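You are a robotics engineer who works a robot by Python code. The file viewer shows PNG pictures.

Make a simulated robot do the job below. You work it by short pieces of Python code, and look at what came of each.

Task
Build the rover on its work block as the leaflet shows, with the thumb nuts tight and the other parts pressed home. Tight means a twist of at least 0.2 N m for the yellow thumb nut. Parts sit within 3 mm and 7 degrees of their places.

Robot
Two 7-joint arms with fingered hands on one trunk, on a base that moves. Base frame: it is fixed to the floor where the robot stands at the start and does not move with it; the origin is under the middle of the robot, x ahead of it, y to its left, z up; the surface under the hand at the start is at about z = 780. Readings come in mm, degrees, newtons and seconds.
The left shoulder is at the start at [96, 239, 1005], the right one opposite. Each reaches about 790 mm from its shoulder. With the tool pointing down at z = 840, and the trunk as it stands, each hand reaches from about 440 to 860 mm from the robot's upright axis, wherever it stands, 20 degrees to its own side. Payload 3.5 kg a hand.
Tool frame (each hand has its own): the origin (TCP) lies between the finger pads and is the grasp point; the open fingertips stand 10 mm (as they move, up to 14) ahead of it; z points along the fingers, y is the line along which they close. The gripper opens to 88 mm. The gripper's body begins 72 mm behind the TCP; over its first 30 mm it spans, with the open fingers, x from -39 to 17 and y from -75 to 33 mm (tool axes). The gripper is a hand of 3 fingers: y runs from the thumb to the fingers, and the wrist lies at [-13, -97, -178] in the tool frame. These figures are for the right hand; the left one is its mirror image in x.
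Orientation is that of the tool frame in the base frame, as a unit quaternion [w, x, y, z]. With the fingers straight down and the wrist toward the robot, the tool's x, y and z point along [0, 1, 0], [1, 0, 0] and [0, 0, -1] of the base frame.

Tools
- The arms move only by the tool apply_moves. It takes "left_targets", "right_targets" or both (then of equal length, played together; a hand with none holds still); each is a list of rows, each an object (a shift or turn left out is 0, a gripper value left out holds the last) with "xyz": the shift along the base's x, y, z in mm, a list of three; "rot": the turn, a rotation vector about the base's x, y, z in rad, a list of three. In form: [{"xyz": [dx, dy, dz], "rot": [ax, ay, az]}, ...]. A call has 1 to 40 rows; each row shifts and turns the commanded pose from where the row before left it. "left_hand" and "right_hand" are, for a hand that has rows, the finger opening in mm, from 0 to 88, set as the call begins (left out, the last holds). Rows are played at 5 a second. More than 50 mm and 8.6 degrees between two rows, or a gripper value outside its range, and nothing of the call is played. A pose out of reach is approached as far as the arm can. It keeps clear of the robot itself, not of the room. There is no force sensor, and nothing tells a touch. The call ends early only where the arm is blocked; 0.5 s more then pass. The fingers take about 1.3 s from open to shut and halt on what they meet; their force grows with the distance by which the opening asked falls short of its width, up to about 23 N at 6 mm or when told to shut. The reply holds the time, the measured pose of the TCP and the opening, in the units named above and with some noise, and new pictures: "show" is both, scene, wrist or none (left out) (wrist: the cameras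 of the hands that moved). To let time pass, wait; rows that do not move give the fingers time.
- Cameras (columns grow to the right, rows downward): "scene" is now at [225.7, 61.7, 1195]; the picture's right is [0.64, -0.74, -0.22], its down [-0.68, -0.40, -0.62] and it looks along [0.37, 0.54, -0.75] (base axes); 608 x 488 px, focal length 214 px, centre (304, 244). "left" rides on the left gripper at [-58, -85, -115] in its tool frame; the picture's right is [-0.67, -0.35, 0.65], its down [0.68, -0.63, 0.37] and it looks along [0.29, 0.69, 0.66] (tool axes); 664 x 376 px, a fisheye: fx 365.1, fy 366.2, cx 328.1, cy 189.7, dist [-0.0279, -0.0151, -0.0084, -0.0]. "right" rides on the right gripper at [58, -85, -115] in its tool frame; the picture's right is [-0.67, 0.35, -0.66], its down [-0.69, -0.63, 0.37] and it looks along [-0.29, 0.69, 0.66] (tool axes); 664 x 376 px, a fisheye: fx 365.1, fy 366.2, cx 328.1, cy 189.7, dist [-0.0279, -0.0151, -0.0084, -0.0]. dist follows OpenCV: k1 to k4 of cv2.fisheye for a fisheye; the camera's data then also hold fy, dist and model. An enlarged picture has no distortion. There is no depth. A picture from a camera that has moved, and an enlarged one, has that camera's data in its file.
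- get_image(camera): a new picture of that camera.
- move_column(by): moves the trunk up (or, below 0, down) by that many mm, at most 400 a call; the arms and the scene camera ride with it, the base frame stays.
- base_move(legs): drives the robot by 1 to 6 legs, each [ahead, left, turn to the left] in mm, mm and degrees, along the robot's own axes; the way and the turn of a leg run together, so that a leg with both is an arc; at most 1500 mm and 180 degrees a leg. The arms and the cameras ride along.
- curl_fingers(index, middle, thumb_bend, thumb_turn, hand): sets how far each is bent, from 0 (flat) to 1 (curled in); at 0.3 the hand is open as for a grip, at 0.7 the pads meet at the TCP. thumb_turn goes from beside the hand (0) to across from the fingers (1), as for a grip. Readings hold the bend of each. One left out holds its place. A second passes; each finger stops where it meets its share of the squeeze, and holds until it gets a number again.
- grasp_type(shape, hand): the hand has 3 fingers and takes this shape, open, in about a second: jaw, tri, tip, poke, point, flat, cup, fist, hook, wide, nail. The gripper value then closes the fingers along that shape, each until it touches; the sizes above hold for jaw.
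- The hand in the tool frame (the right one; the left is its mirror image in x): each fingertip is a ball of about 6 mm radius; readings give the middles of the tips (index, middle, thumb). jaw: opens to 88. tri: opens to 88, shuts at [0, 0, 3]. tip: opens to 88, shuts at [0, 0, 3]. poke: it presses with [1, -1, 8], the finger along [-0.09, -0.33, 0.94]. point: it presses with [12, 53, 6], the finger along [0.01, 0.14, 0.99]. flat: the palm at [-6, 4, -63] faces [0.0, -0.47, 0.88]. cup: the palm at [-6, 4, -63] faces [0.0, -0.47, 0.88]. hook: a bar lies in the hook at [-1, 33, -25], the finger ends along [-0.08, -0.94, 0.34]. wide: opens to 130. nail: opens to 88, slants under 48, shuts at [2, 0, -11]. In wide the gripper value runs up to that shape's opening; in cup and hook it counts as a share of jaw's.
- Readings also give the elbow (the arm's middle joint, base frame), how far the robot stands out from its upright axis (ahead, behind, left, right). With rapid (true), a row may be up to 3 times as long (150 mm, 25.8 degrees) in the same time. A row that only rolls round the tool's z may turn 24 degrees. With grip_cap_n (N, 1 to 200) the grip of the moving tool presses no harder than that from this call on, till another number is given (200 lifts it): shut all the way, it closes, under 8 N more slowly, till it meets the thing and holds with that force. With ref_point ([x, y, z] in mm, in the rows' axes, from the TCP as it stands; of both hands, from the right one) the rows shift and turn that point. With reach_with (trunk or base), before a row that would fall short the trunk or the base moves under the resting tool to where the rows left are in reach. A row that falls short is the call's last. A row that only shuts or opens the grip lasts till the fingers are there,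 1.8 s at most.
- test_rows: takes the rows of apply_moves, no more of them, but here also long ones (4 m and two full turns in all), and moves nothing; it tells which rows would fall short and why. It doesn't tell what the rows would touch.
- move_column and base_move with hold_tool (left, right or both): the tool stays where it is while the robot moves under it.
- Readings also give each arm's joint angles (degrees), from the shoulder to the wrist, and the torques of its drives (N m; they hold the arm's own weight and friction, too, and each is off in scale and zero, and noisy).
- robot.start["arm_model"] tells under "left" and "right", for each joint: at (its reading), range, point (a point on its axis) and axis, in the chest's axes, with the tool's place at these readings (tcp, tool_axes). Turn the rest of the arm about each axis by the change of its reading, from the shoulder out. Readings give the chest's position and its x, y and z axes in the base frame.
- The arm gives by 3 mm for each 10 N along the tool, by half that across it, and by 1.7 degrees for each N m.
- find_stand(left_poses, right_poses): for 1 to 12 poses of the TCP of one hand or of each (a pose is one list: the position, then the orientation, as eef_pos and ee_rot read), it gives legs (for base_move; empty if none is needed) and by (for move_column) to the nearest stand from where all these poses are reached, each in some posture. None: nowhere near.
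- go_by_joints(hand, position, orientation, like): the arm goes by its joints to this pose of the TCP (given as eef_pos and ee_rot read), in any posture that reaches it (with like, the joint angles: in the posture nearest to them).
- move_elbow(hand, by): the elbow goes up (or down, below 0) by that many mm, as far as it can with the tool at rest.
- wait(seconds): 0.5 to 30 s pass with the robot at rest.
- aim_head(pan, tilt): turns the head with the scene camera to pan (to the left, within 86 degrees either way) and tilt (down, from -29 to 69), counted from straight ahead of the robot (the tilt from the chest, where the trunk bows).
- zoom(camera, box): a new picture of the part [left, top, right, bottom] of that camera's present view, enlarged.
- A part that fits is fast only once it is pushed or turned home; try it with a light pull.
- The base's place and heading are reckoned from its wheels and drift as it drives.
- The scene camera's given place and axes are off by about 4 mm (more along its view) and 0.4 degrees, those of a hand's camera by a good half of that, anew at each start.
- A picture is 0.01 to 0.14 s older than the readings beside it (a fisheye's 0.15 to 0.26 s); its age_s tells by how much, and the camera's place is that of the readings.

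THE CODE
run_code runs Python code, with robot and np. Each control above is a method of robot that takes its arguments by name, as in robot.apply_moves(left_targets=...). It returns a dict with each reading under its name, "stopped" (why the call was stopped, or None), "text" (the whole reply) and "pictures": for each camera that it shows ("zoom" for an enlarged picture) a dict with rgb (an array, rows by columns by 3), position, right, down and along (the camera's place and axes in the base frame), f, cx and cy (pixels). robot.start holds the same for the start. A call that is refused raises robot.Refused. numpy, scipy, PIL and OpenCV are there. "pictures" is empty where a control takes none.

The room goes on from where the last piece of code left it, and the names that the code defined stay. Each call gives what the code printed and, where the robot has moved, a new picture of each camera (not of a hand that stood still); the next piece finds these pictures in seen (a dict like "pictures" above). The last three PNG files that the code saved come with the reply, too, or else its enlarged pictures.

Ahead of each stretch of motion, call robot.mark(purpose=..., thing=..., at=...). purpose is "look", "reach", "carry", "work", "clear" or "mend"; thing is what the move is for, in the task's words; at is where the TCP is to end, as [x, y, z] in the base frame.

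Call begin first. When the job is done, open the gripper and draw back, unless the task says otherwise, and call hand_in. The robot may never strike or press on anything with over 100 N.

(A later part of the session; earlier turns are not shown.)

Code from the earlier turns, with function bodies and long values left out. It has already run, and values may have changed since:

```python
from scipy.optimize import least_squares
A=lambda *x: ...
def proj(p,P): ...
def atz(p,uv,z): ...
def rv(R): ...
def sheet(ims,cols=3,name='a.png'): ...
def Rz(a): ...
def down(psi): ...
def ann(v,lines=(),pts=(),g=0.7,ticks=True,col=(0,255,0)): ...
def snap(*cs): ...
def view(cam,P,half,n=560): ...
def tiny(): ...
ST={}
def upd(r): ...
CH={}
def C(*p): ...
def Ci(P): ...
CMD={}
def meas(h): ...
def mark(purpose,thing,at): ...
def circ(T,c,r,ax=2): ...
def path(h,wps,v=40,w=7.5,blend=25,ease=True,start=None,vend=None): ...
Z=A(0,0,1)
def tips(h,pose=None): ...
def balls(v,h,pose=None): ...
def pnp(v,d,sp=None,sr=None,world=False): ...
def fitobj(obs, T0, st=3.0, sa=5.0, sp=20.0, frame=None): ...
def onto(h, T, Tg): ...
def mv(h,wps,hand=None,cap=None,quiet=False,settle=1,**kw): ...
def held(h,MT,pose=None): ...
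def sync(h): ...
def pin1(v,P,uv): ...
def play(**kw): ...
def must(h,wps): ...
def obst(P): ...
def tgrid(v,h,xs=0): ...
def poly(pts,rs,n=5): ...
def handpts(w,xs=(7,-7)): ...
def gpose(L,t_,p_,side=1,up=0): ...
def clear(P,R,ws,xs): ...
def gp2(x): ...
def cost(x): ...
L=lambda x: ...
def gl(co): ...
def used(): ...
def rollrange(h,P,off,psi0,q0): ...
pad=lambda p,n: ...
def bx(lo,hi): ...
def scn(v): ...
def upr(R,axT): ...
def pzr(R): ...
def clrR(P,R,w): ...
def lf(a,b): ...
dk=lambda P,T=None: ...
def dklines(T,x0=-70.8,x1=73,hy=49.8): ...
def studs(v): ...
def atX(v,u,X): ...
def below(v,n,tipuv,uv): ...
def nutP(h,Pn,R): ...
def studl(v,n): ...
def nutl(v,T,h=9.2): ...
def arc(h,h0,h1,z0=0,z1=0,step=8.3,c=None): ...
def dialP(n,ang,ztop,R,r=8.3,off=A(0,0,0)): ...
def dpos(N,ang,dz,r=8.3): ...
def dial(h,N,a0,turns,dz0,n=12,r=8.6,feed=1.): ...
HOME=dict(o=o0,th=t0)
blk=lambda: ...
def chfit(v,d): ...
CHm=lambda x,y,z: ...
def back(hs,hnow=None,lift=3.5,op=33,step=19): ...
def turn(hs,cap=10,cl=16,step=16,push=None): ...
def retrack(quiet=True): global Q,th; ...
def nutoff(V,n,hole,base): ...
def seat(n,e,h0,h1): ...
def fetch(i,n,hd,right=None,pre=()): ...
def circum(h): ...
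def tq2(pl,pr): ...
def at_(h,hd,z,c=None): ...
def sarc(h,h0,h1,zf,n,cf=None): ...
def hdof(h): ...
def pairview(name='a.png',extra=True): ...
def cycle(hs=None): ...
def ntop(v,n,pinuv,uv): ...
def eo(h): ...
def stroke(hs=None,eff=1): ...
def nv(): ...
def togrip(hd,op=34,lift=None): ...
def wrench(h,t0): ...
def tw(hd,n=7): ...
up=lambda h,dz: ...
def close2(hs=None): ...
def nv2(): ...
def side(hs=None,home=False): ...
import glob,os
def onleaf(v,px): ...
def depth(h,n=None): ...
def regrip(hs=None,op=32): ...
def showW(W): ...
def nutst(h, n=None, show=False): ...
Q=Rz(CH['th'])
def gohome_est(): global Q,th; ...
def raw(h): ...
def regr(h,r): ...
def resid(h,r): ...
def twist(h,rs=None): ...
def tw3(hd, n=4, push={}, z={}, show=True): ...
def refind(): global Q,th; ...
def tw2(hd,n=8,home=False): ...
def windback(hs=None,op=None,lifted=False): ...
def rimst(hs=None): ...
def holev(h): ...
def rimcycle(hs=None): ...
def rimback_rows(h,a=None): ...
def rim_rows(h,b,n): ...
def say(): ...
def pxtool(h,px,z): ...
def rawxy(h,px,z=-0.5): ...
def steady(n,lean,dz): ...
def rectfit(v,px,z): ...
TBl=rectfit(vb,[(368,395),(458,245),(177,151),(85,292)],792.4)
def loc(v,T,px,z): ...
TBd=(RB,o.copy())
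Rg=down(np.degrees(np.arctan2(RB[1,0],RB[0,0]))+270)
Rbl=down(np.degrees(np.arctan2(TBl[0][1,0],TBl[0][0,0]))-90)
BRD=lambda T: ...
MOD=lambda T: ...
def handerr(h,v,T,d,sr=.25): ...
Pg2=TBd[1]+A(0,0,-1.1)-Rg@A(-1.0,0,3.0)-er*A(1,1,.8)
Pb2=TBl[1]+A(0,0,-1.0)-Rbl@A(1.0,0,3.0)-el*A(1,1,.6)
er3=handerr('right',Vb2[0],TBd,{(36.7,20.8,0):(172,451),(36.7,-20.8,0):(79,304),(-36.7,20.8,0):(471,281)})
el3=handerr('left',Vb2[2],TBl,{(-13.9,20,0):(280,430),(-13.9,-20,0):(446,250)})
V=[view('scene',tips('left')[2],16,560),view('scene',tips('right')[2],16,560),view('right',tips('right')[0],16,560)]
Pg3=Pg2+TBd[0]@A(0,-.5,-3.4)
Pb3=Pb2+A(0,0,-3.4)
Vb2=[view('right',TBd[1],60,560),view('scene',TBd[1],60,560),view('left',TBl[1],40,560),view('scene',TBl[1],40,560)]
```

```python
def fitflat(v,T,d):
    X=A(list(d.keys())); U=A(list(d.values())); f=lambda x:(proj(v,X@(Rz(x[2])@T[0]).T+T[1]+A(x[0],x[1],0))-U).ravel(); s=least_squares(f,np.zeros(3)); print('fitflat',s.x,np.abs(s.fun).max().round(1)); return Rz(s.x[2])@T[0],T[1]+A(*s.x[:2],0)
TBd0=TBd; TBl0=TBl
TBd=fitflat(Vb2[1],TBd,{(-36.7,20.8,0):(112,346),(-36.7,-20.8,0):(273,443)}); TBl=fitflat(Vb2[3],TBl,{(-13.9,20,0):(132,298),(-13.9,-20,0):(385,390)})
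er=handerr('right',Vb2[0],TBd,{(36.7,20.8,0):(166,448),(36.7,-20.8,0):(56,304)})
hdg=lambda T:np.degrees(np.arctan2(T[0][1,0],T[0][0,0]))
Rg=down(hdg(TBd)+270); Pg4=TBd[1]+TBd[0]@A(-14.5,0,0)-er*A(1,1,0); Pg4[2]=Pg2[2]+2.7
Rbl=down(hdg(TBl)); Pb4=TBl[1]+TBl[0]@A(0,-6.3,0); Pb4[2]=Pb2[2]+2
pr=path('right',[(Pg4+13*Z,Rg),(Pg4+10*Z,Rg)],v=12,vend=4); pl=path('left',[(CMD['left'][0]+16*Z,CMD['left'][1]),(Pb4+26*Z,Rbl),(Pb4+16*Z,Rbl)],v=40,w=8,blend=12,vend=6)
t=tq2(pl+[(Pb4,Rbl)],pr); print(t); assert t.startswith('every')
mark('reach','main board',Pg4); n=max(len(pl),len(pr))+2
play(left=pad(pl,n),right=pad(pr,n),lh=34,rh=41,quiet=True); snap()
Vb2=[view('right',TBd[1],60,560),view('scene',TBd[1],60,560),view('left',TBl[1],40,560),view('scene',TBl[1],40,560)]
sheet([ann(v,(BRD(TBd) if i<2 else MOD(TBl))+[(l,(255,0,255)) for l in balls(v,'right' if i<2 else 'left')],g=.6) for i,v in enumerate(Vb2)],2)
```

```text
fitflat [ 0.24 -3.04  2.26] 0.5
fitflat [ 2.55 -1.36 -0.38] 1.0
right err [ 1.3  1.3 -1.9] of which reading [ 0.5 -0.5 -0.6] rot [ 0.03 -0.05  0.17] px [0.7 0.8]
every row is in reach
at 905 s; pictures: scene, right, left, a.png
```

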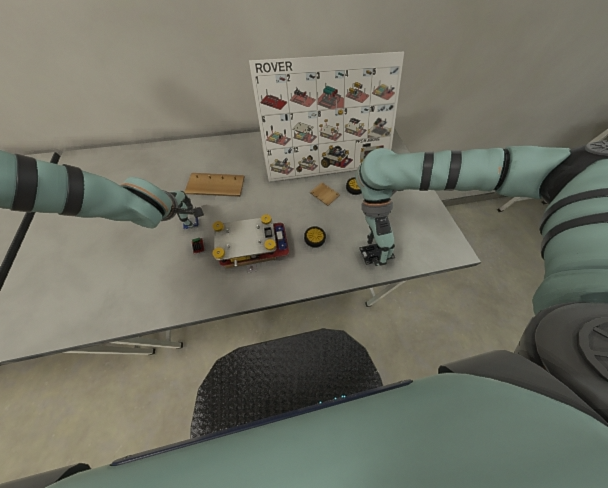

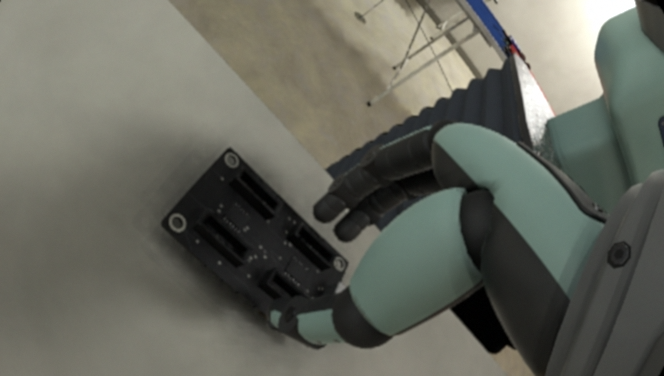

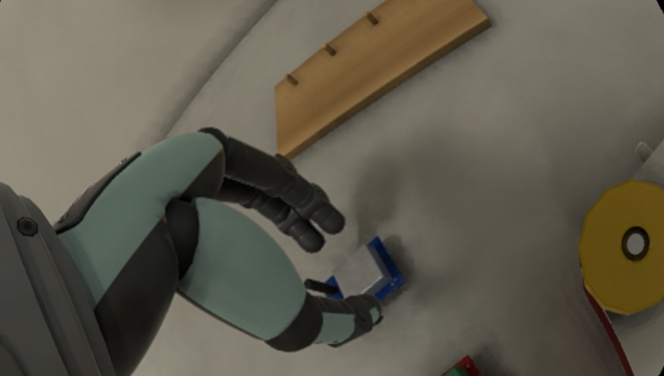

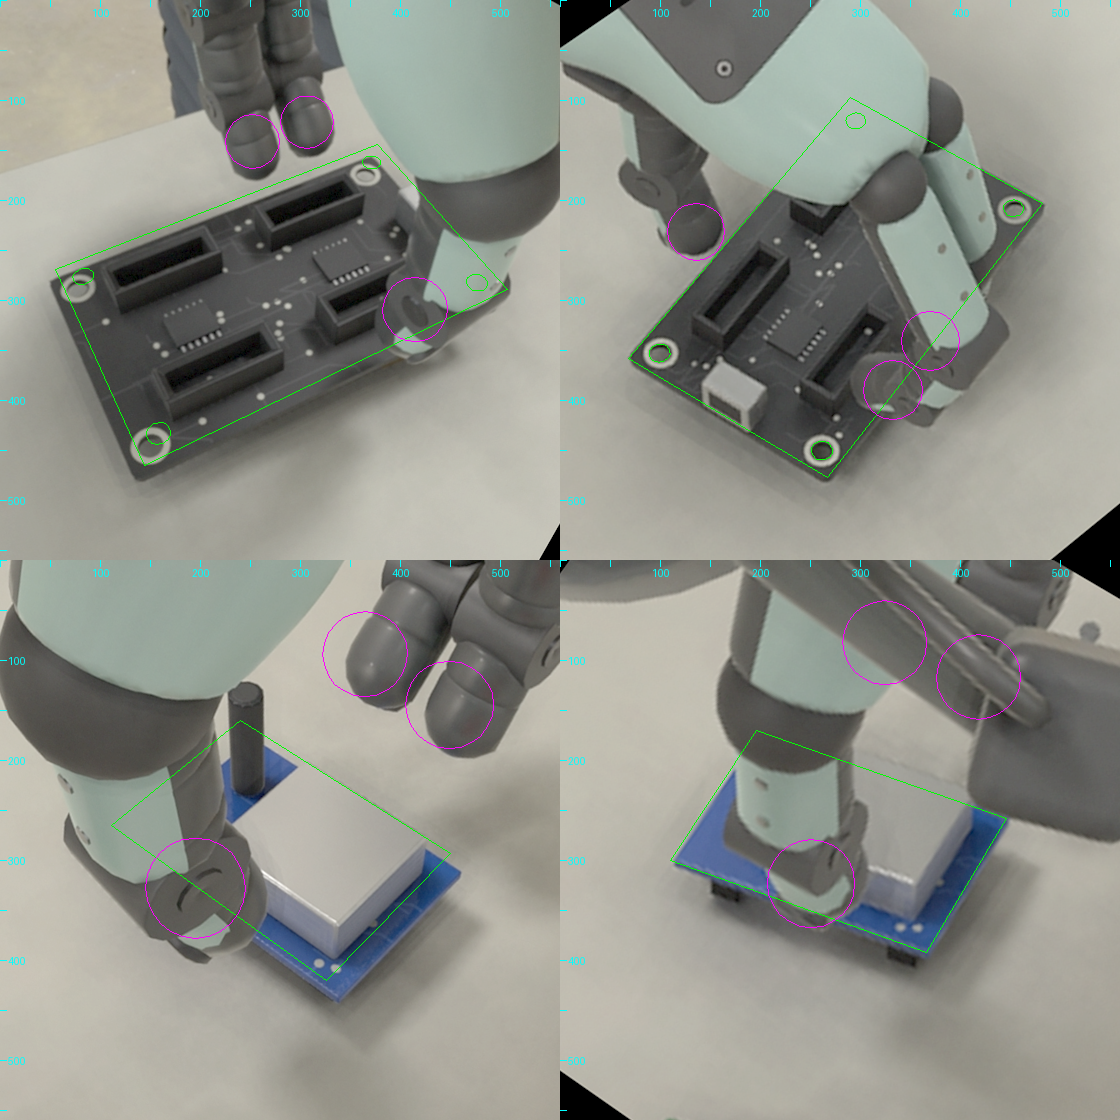

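```python
er=handerr('right',Vb2[0],TBd,{(36.7,20.8,0):(150,445),(36.7,-20.8,0):(78,287),(-36.7,-20.8,0):(365,174)}); el=handerr('left',Vb2[2],TBl,{(-13.9,-20,0):(338,438),(13.9,-20,0):(461,312)})
Pg5=TBd[1]+TBd[0]@A(-14.5,0,0)-er*A(1,1,0)*.8; Pg5[2]=Pg4[2]; Pb5=Pb4-el*A(1,1,0)*.6
pr=path('right',[(Pg5,Rg)],v=6,vend=3); pl=path('left',[(Pb5,Rbl)],v=8,vend=3); n=max(len(pl),len(pr))+1
play(left=pad(pl,n),right=pad(pr,n),lh=28,quiet=True); say()
play(left=[CMD['left']],right=[CMD['right']],lh=8,rh=24,cap=16,quiet=True); say(); print(ST['left_gripper_width'],ST['right_gripper_width']); snap()
Vb2=[view('right',TBd[1],60,560),view('scene',TBd[1],60,560),view('left',TBl[1],40,560),view('scene',TBl[1],40,560)]
sheet([ann(v,(BRD(TBd) if i<2 else MOD(TBl)),g=.6) for i,v in enumerate(Vb2)],2)
```

```text
right err [1.1 2.  0.5] of which reading [ 2.1  0.3 -1.9] rot [0.06 0.04 0.16] px [0.5 0.5 0.2]
left err [ 0.7 -1.1  1. ] of which reading [ 1.9 -2.5 -2. ] rot [ 0.04 -0.04  0.09] px [0.4 0.4]
left F [ 0.6 -1.6 -2.9] Mz -0.02 [[-4.8, 20.6, 3.0], [8.0, 20.0, 3.2], [-0.2, -20.3, 2.0]]
right F [-0.3 -0.5  4.3] Mz -0.04 [[5.2, 26.9, 2.7], [-9.1, 26.1, 2.4], [0.3, -28.0, 3.1]]
left F [ 0.4 -1.7  0.5] Mz -0.01 [[-5.5, 13.4, 3.1], [8.4, 15.8, 2.2], [0.3, -14.9, 2.5]]
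right F [0.1 0.1 3.9] Mz 0.03 [[5.6, 23.8, 2.8], [-9.6, 20.9, 2.7], [0.1, -26.4, 2.4]]
19.7 35.1
at 907 s; pictures: scene, right, left, a.png
```

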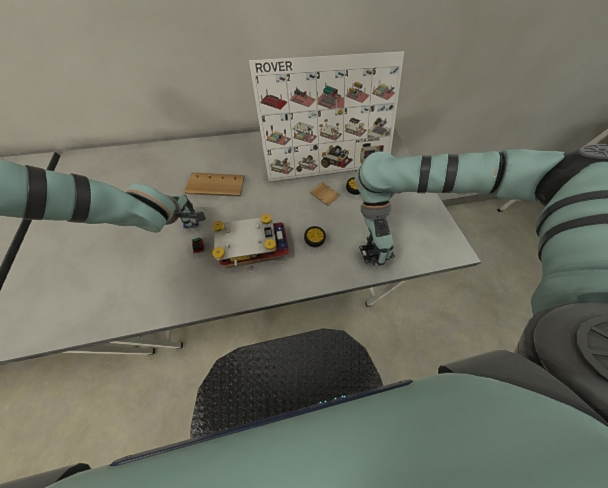

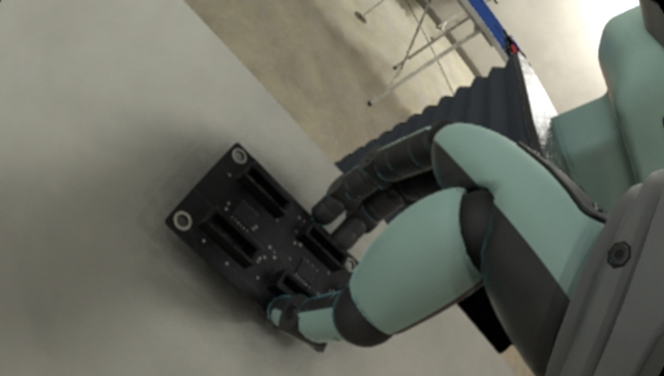

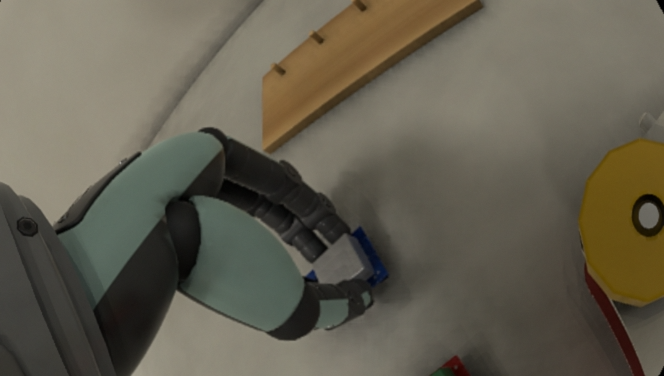

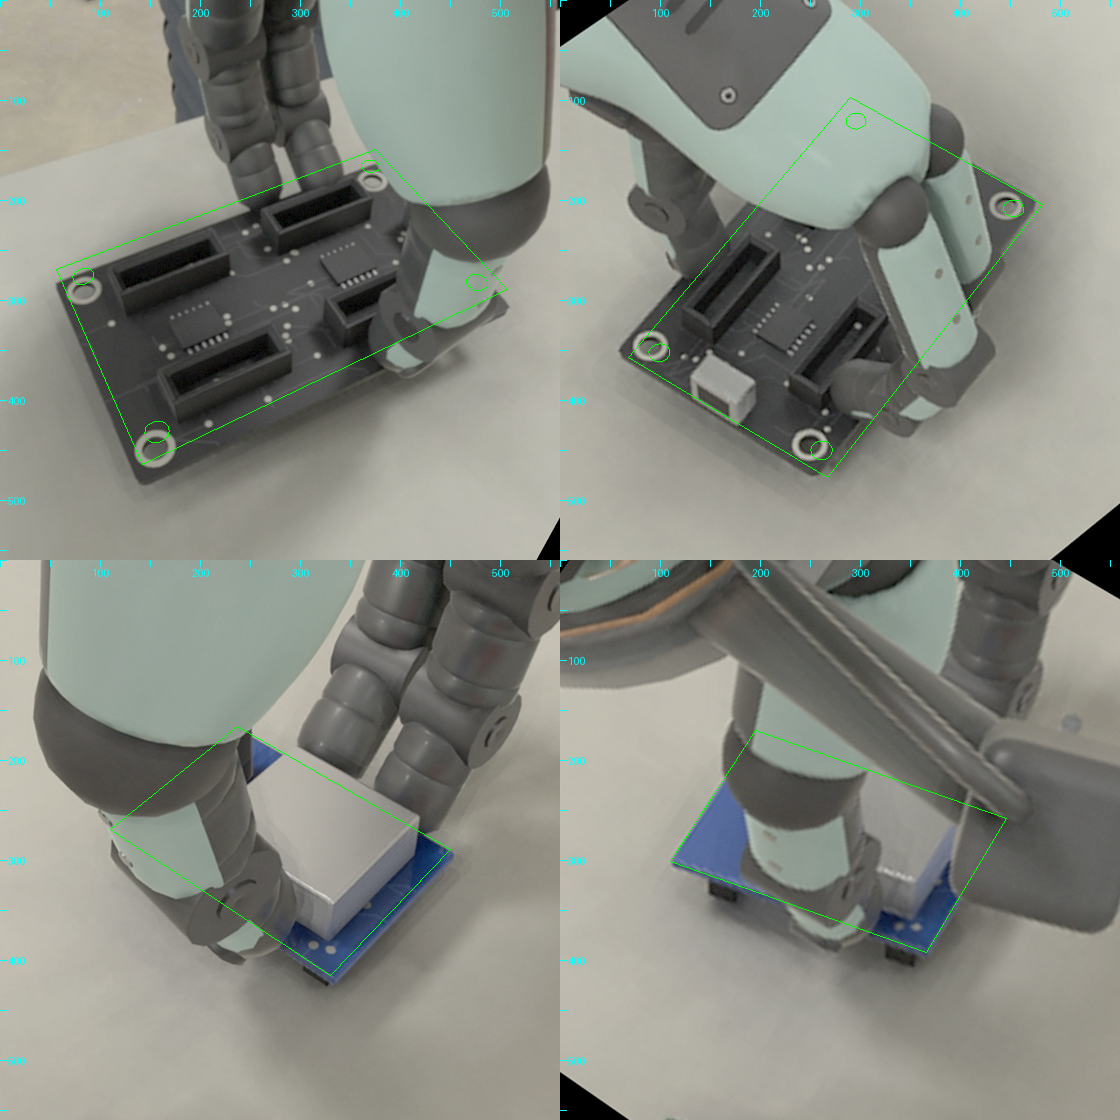

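```python
upd(robot.wait(seconds=.5)); say(); print(ST['left_gripper_width'],ST['right_gripper_width'])
mark('carry','main board',C(-14,0,70))
play(left=[up('left',z_) for z_ in (1.5,5,11,16,16,16)],right=[up('right',z_) for z_ in (1.5,5,11,16,16,16)],quiet=True); say(); print(ST['left_gripper_width'],ST['right_gripper_width']); snap()
Tb1=(TBd[0],TBd[1]+14.5*Z+TBd[0]@A(0,2.7,0)); Tm1=(TBl[0],TBl[1]+16*Z)
Vb2=[view('right',Tb1[1],60,560),view('scene',Tb1[1],60,560),view('left',Tm1[1],40,560),view('scene',Tm1[1],40,560)]
sheet([ann(v,(BRD(Tb1) if i<2 else MOD(Tm1)),g=.6) for i,v in enumerate(Vb2)],2)
```

```text
left F [ 0.2 -1.   1.8] Mz -0.04 [[-5.0, 13.1, 3.0], [9.7, 15.0, 3.3], [0.2, -13.8, 2.4]]
right F [-0.  -0.1  4.3] Mz -0.03 [[6.1, 22.7, 3.8], [-9.6, 20.9, 2.7], [-0.6, -25.8, 3.3]]
18.4 34.2
left F [-0.2 -0.6 -1. ] Mz -0.03 [[-5.5, 13.6, 3.2], [9.7, 15.4, 2.4], [0.1, -13.4, 1.5]]
right F [ 0.1  0.2 -1.7] Mz 0.02 [[6.8, 23.4, 4.7], [-9.6, 20.9, 2.7], [-2.0, -25.3, 3.6]]
16.3 31.8
at 909 s; pictures: scene, right, left, a.png
```

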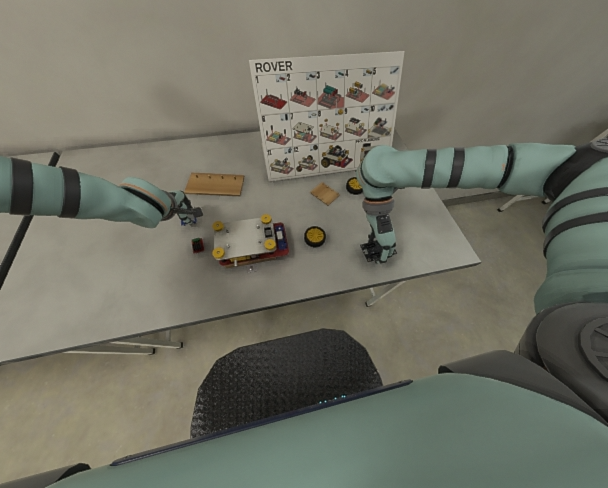

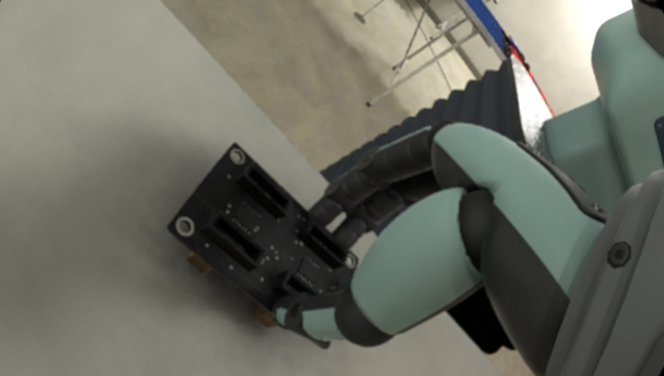

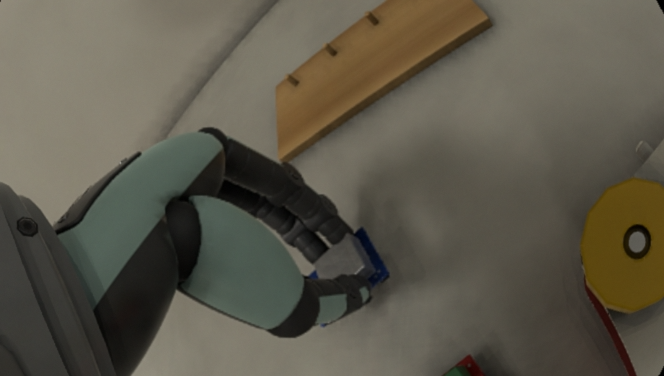

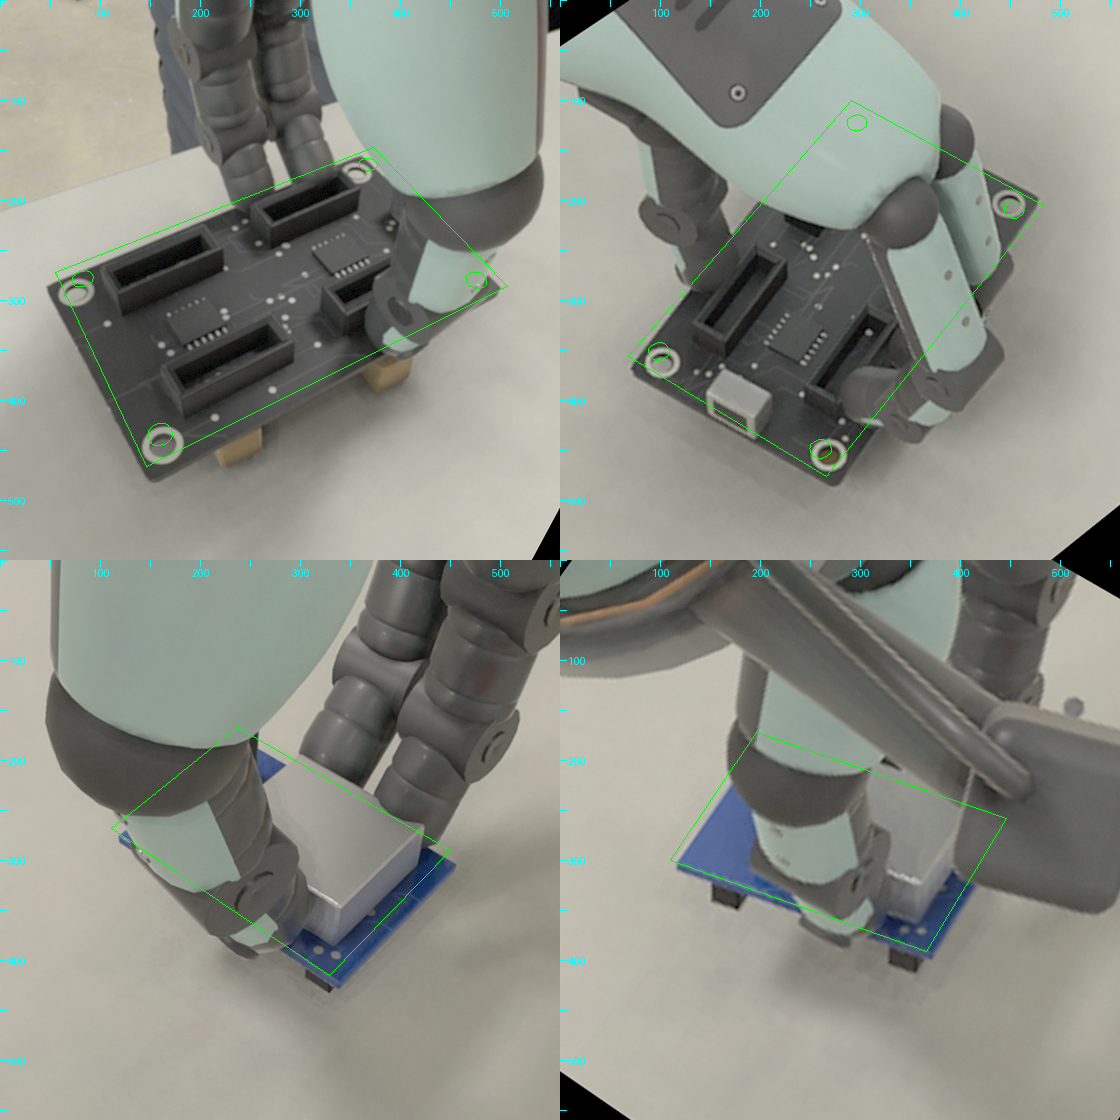

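```python
Tb1=fitobj([(Vb2[0],{(36.7,20.8,0):(162,444),(36.7,-20.8,0):(77,293),(-36.7,-20.8,0):(357,171)}),(Vb2[1],{(-36.7,20.8,0):(102,363),(-36.7,-20.8,0):(268,454),(36.7,-20.8,0):(449,204)})],Tb1,st=6)
print('tilt',np.degrees(rv(Tb1[0]@Rz(-hdg(Tb1))))@Rz(hdg(Tb1)),hdg(Tb1)-HOME['th'],[((t-Tb1[1])@Tb1[0]).round(1) for t in tips('right')])
V=[view('scene',tips('right')[2],18,560),view('scene',tips('right')[1],18,560),view('right',tips('right')[2],18,560)]
sheet([ann(v,g=.45) for v in V],3)
```

```text
fit px [array([3.1, 3.1, 3.4]), array([3.3, 2.5, 2.4])] sd [0.16 0.14 0.29 0.46 0.72 0.23]
tilt [ 0.15 -1.51  0.  ] 4.676103989509642 [array([ -8.5, -27.6,   4.3]), array([-24.7, -24.4,   6.7]), array([-15.3,  21.4,   5.4])]
at 909 s; pictures: a.png
```

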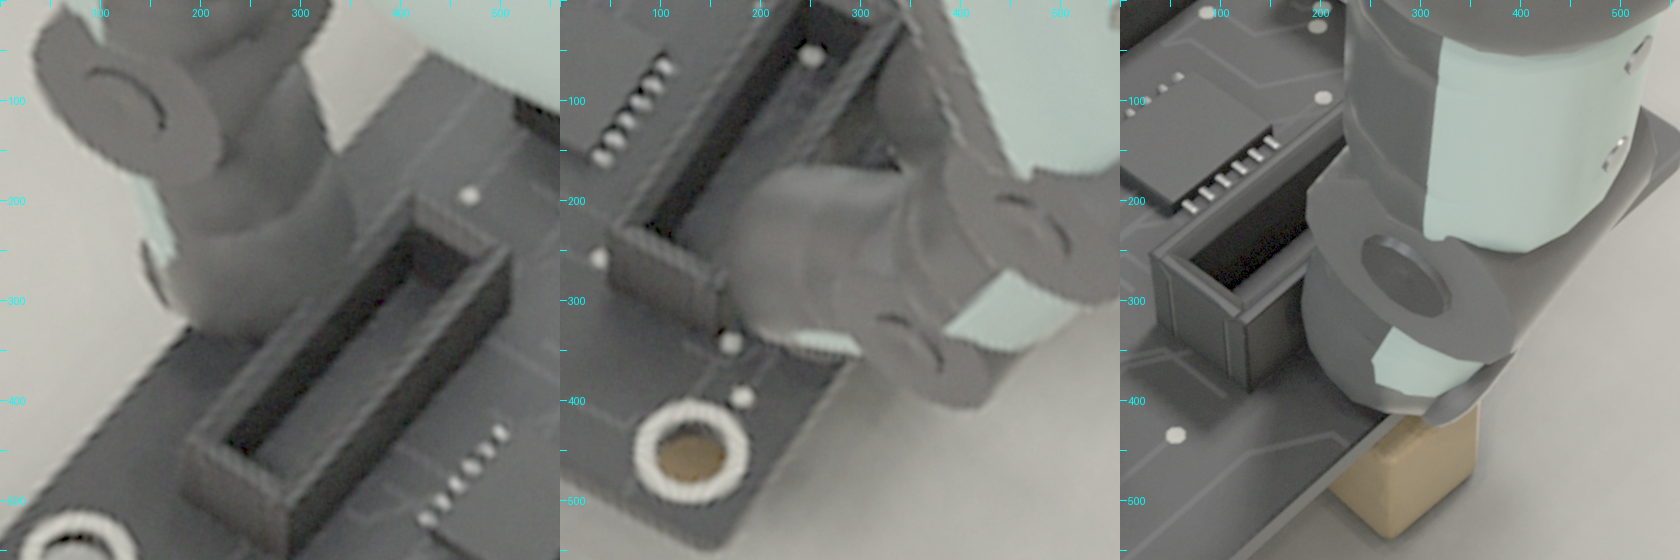

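```python
sync('right'); retrack()
Tg=lambda z:(Q,C(-0.8,0,z))
Pa,Ra=onto('right',Tb1,Tg(56)); P0,R0=CMD['right']
MTb=(R0.T@Tb1[0],R0.T@(Tb1[1]-P0))
pr=path('right',[(A(*P0[:2],Pa[2]+22),R0),(Pa+22*Z,Ra),(Pa,Ra)],v=38,blend=30,vend=5); must('right',pr+[(Pa-16*Z,Ra)])
mark('carry','main board',Pa)
play(right=pr+[pr[-1]]*2,cap=9,quiet=True); say(); print(ST['right_gripper_width'],ST['left_gripper_width']); snap(); retrack()
Tb2=held('right',MTb); PINS=[(36.2,21),(36.2,-21),(-37.8,21),(-37.8,-21)]
def pinl(): return [l for x,y in PINS for l in circ((Q,C(x,y,43.7)),(0,0,0),1.9)+circ((Q,C(x,y,40)),(0,0,0),3.5)]
Vp=[view('right',C(0,0,48),62,800),view('scene',C(0,0,48),62,800)]
sheet([ann(v,BRD(Tb2)+[(l,(255,0,255)) for l in pinl()],g=.6) for v in Vp],2)
```

```text
sync right [ 0.29 -0.01  0.28] read [0.61 0.47 0.57]
  vs home [-2.4  5.7] -0.59 56
left F [ 0.1 -0.6 -1.2] Mz -0.00 [[-5.5, 13.6, 3.2], [9.7, 15.4, 2.4], [0.1, -13.4, 1.5]]
right F [ 0.2  0.5 -1.3] Mz -0.02 [[5.7, 20.2, 3.0], [-9.7, 21.1, 3.2], [-1.4, -23.9, 3.4]]
31.1 16.2
  vs home [-2.2  5.6] -0.61 59
at 914 s; pictures: scene, right, a.png
```

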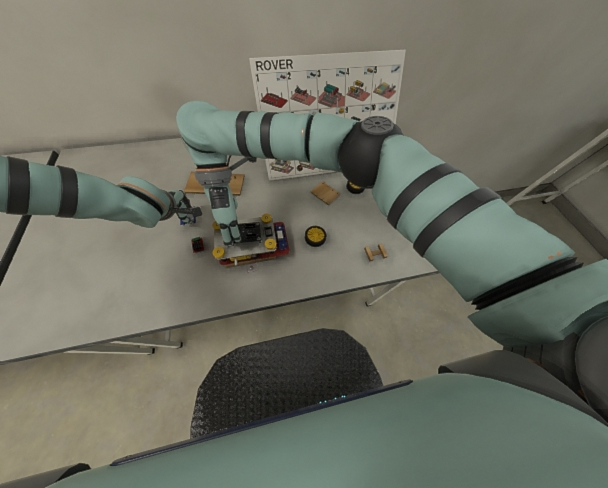

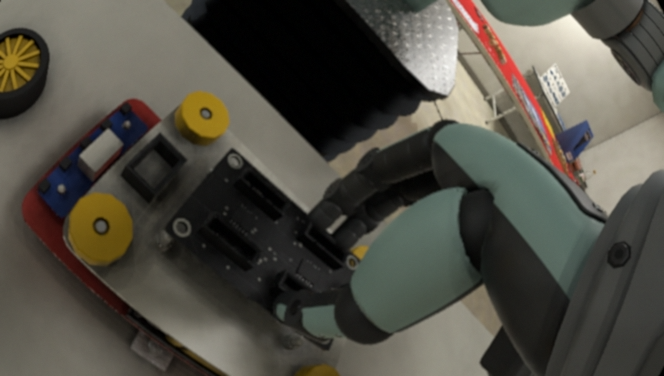

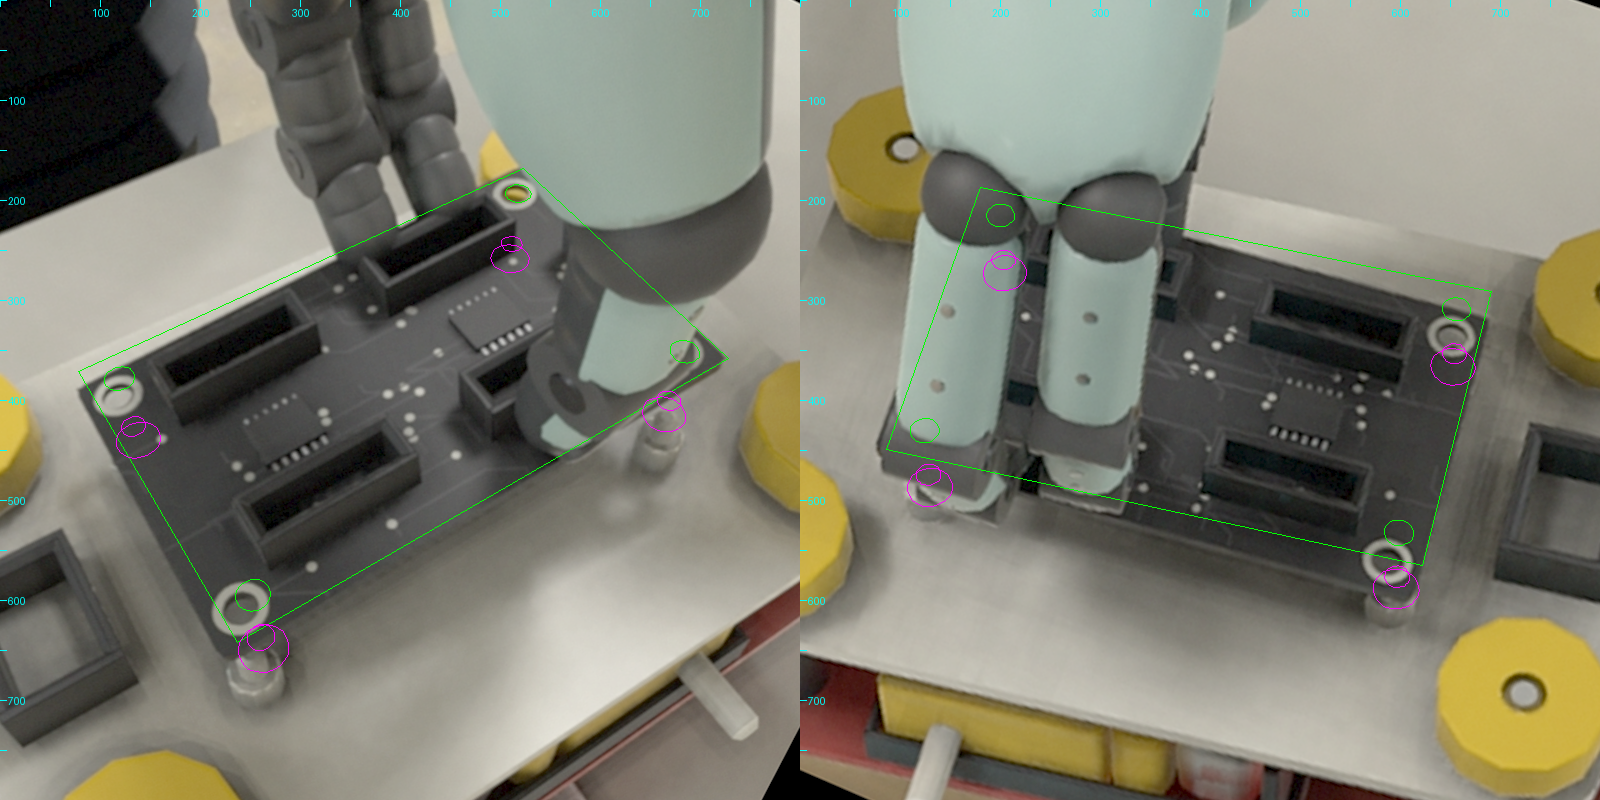

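```python
Vq=[view('right',C(18,8,45),66,1100),view('scene',C(10,0,45),80,1100)]
sheet([ann(v,g=.6) for v in Vq],2)
```

```text
at 914 s; pictures: none, as the robot has not moved
```

```python
sheet([ann(Vq[0],g=.6)],1,'b.png'); sheet([ann(Vq[1],g=.6)],1,'c.png'); print(os.path.getsize('a.png'))
```

```text
2062483
at 914 s; pictures: b.png, c.png
```

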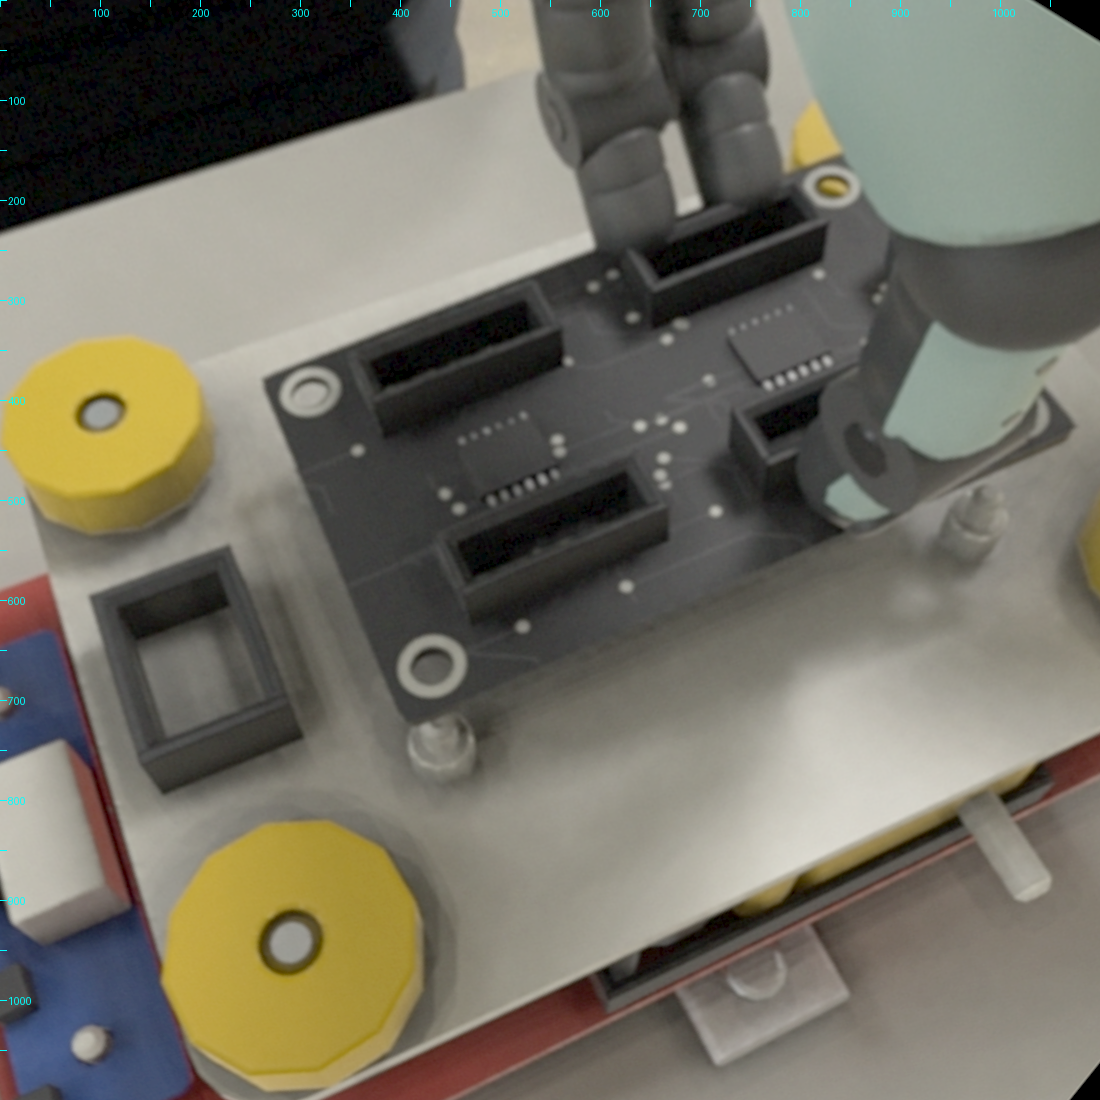

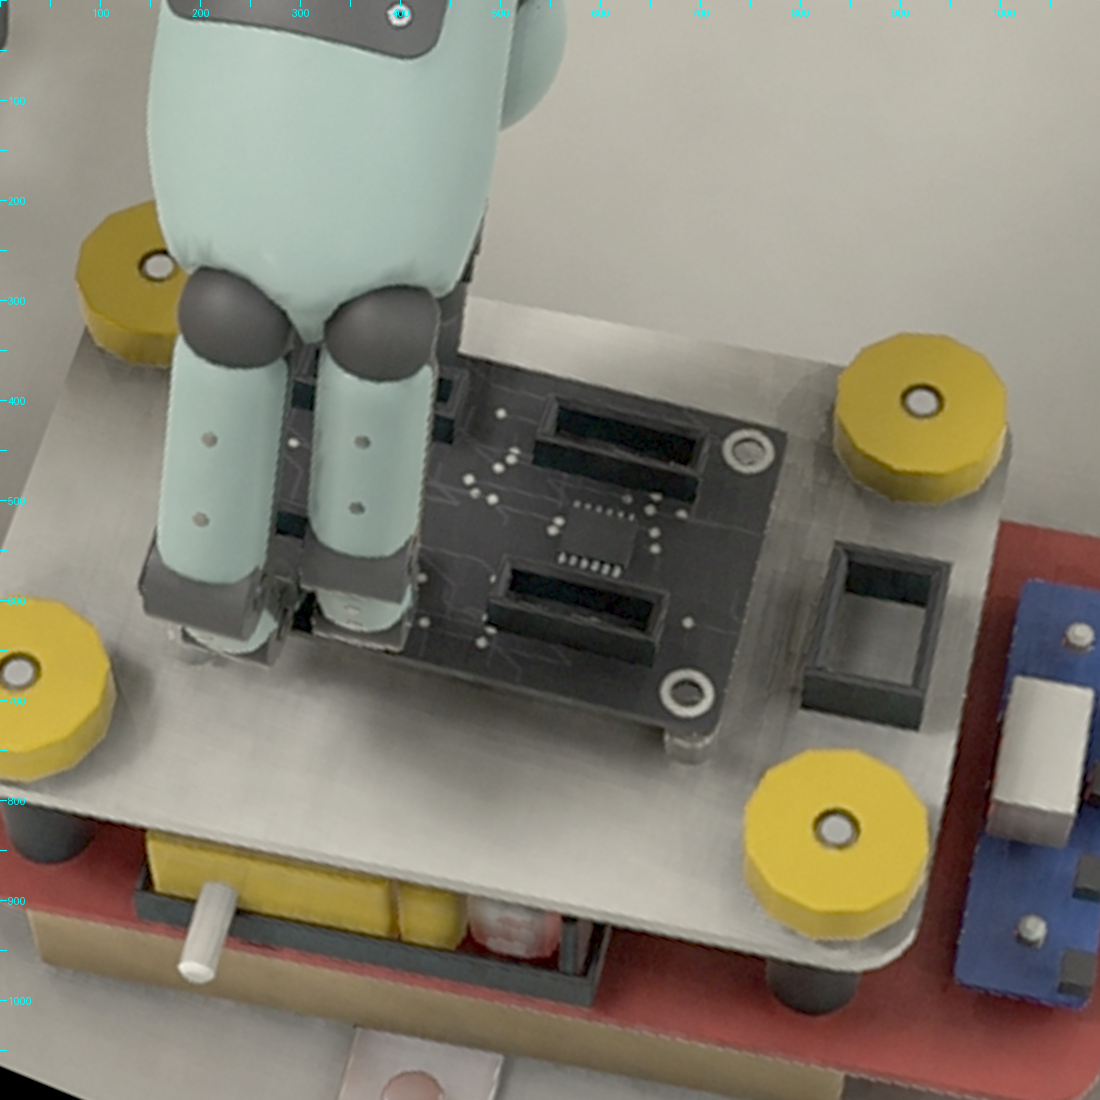

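```python
S_=lambda sx,sy:(58.7*sx,36.7*sy,46.2)
chfit(Vq[1],{S_(-1,1):(157,266),S_(1,1):(922,401),S_(1,-1):(836,829),S_(-1,-1):(19,672)}); Q=Rz(CH['th'])
wr=pnp(Vq[0],{S_(1,-1):(101,412),S_(1,1):(291,941)})
for z_ in (39,40): print(z_,Ci(atz(wr,(441,744),811+z_)),Ci(atz(wr,(974,520),811+z_)),Ci(atz(Vq[1],(689,737),811+z_)))
print('tip',Ci(atz(wr,(985,495),811+44)),'socket',[Ci(atz(wr,p,811+44.5)).round(1) for p in ((90,597),(230,546),(288,696),(141,755))],[Ci(atz(Vq[1],p,811+44.5)).round(1) for p in ((837,543),(951,562),(924,692),(803,672))])
Tb2=fitobj([(wr,{(36.7,20.8,0):(432,665),(36.7,-20.8,0):(309,391),(-36.7,-20.8,0):(831,186),(-41.3,25.4,0):(1072,424)}),(Vq[1],{(36.7,20.8,0):(748,451),(36.7,-20.8,0):(687,694)})],Tb2,st=8)
def rel(T): print('at',Ci(T[1]).round(1),'rot',np.degrees(rv(Q.T@T[0])).round(1))
rel(Tb2); print([Ci(Tb2[1]+Tb2[0]@A(x,y,0)).round(1) for x in (36.7,-36.7) for y in (20.8,-20.8)],[((t-Tb2[1])@Tb2[0]).round(1) for t in tips('right')]); tiny()
```

```text
chassis vs home [-2.53  5.47 -0.  ] -0.63 px [2.4 2.3 2.2 0.9]
pnp right [-3.09  1.68 -0.03  0.08  0.12 -0.01] px [0.1 0.1]
39 [36.26 20.55 38.98] [-37.07  21.16  38.98] [ 35.63 -22.85  38.98]
40 [36.36 20.96 39.98] [-36.43  21.57  39.98] [ 35.71 -23.42  39.98]
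tip [-37.29  20.73  43.98] socket [array([ 67.1, -11.9,  44.5]), array([ 50. , -11.7,  44.5]), array([50.2, 10.2, 44.5]), array([67.1, 10. , 44.5])] [array([50.9, 10.6, 44.5]), array([67.6, 10.9, 44.5]), array([ 67.3, -11.6,  44.5]), array([ 49.9, -12.1,  44.5])]
fit px [array([2.8, 3.1, 2. , 2.4]), array([4.1, 3. ])] sd [0.11 0.08 0.15 0.24 0.33 0.14]
at [-1.6 -2.5 55.3] rot [ 1.4  4.  -0.8]
[array([35.3, 17.8, 53.3]), array([ 34.7, -23.8,  52.3]), array([-37.9,  18.8,  58.4]), array([-38.5, -22.8,  57.4])] [array([ -8.4, -21.3,   6.9]), array([-23.8, -21.9,   6. ]), array([-14.4,  22.9,   5. ])]
at 914 s; pictures: a.png
```

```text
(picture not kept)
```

```python
Tg=lambda z:(Q,C(-0.2,0,z))
Pa,Ra=onto('right',Tb2,Tg(48.5)); P0,R0=CMD['right']; MTb=(R0.T@Tb2[0],R0.T@(Tb2[1]-P0))
mv('right',[(Pa+2*Z,Ra),(Pa,Ra)],v=6,w=2.5,vend=2,settle=2,quiet=True); say(); snap(); Tb3=held('right',MTb)
Vq=[view('right',C(18,8,45),66,900),view('scene',C(10,0,45),80,900)]
sheet([ann(Vq[0],g=.6)],1,'b.png'); sheet([ann(Vq[1],g=.6)],1,'c.png')
```

```text
left F [ 0.2 -0.8 -1.4] Mz -0.01 [[-5.5, 13.6, 3.2], [9.7, 15.4, 2.4], [0.1, -13.4, 1.5]]
right F [-0.4 -0.6 -2. ] Mz -0.01 [[5.2, 21.4, 3.0], [-9.9, 21.1, 2.3], [-1.4, -23.9, 3.4]]
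at 915 s; pictures: scene, right, b.png, c.png
```

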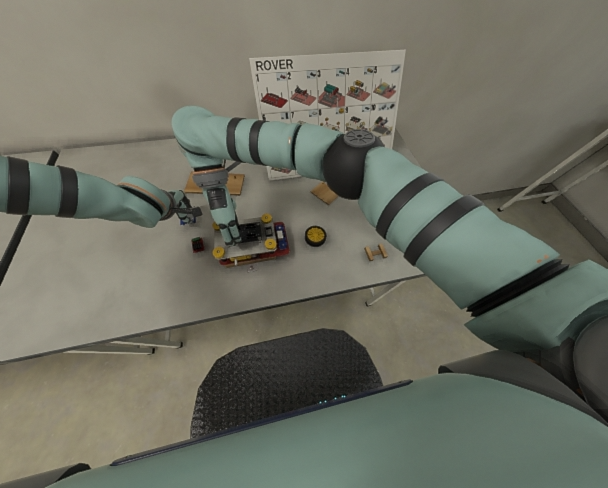

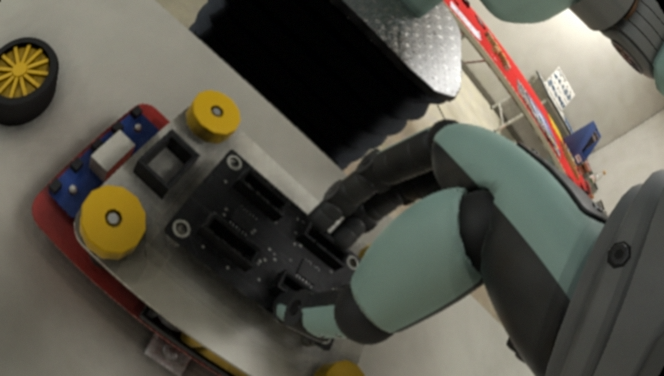

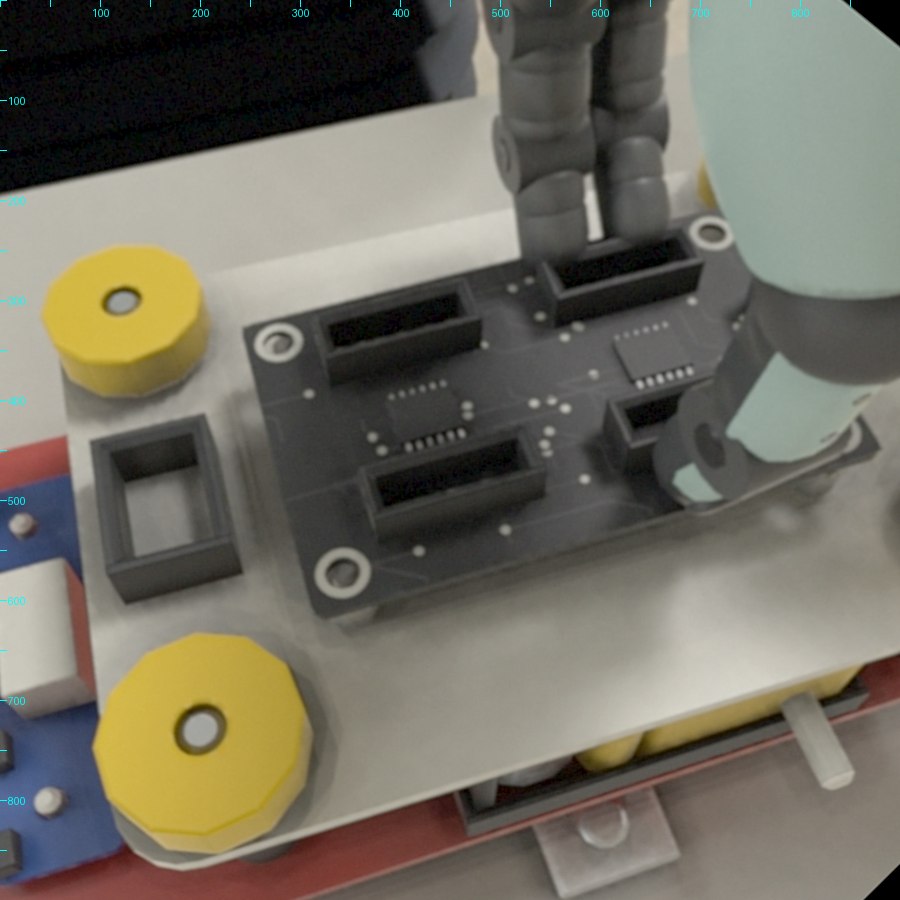

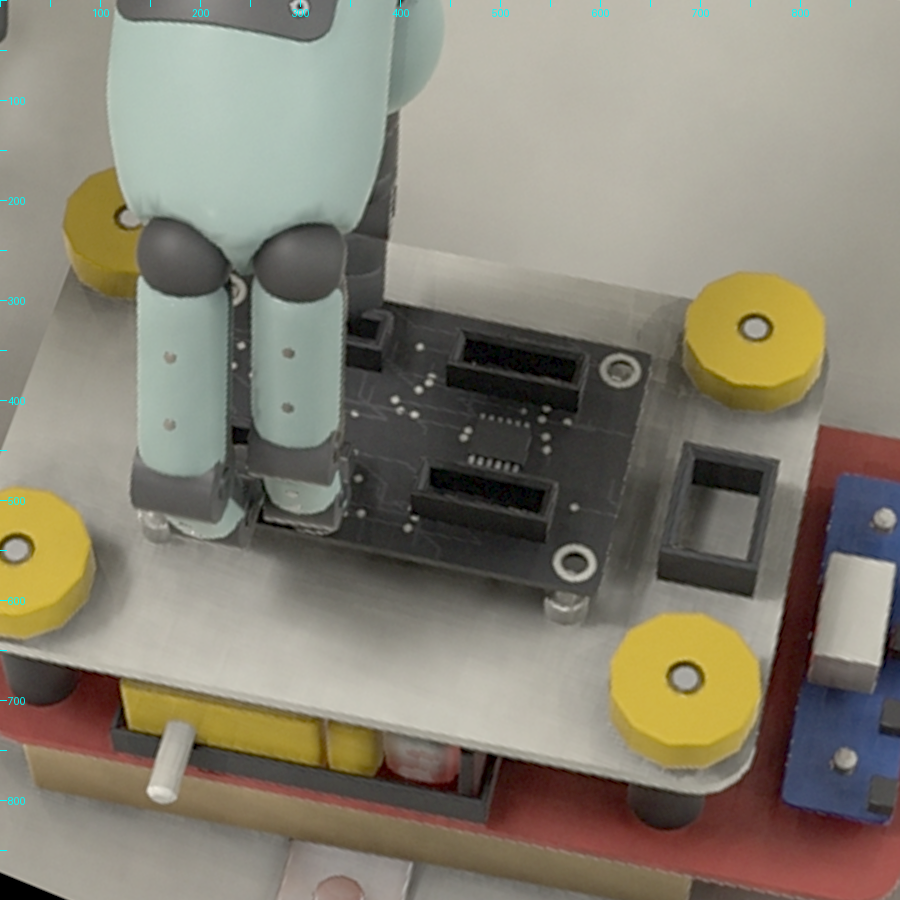

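```python
ws=pnp(Vq[1],{S_(1,1):(755,328),S_(1,-1):(684,678),S_(-1,-1):(16,550)})
wr=pnp(Vq[0],{S_(1,-1):(121,301),S_(1,1):(201,729)})
print('pins',[Ci(atz(ws,p,811+39.5)).round(1) for p in ((566,602),(156,521))])
Tb3=fitobj([(wr,{(36.7,20.8,0):(342,573),(36.7,-20.8,0):(278,343),(-36.7,-20.8,0):(710,233),(-41.3,25.4,0):(878,445)}),(ws,{(36.7,20.8,0):(620,371),(36.7,-20.8,0):(574,563)})],Tb3,st=8)
rel(Tb3); print([Ci(Tb3[1]+Tb3[0]@A(x,y,0)).round(1) for x in (36.7,-36.7) for y in (20.8,-20.8)])
V=[view('scene',C(36.5,-21,42),10,500),view('scene',C(36.5,21,44),10,500),view('right',C(36.5,21,42),10,500),view('right',C(36.5,-21,44),10,500)]
sheet([ann(v,g=.6) for v in V],2)
```

```text
pnp scene [ 0.48  0.12 -0.45 -0.    0.    0.  ] px [1.8 1.1 0.8]
pnp right [-2.2   0.23 -0.11  0.03  0.05 -0.12] px [0.1 0.1]
pins [array([ 35.8, -22.8,  39.5]), array([-38.3, -22.1,  39.5])]
fit px [array([1.9, 1.9, 0.7, 2.9]), array([0. , 3.3])] sd [0.14 0.1  0.19 0.3  0.41 0.18]
at [ 0.   0.9 47.9] rot [-0.3  0.9  0.1]
[array([36.7, 21.8, 47.2]), array([ 36.8, -19.8,  47.4]), array([-36.7,  21.7,  48.4]), array([-36.6, -19.9,  48.6])]
at 915 s; pictures: a.png
```

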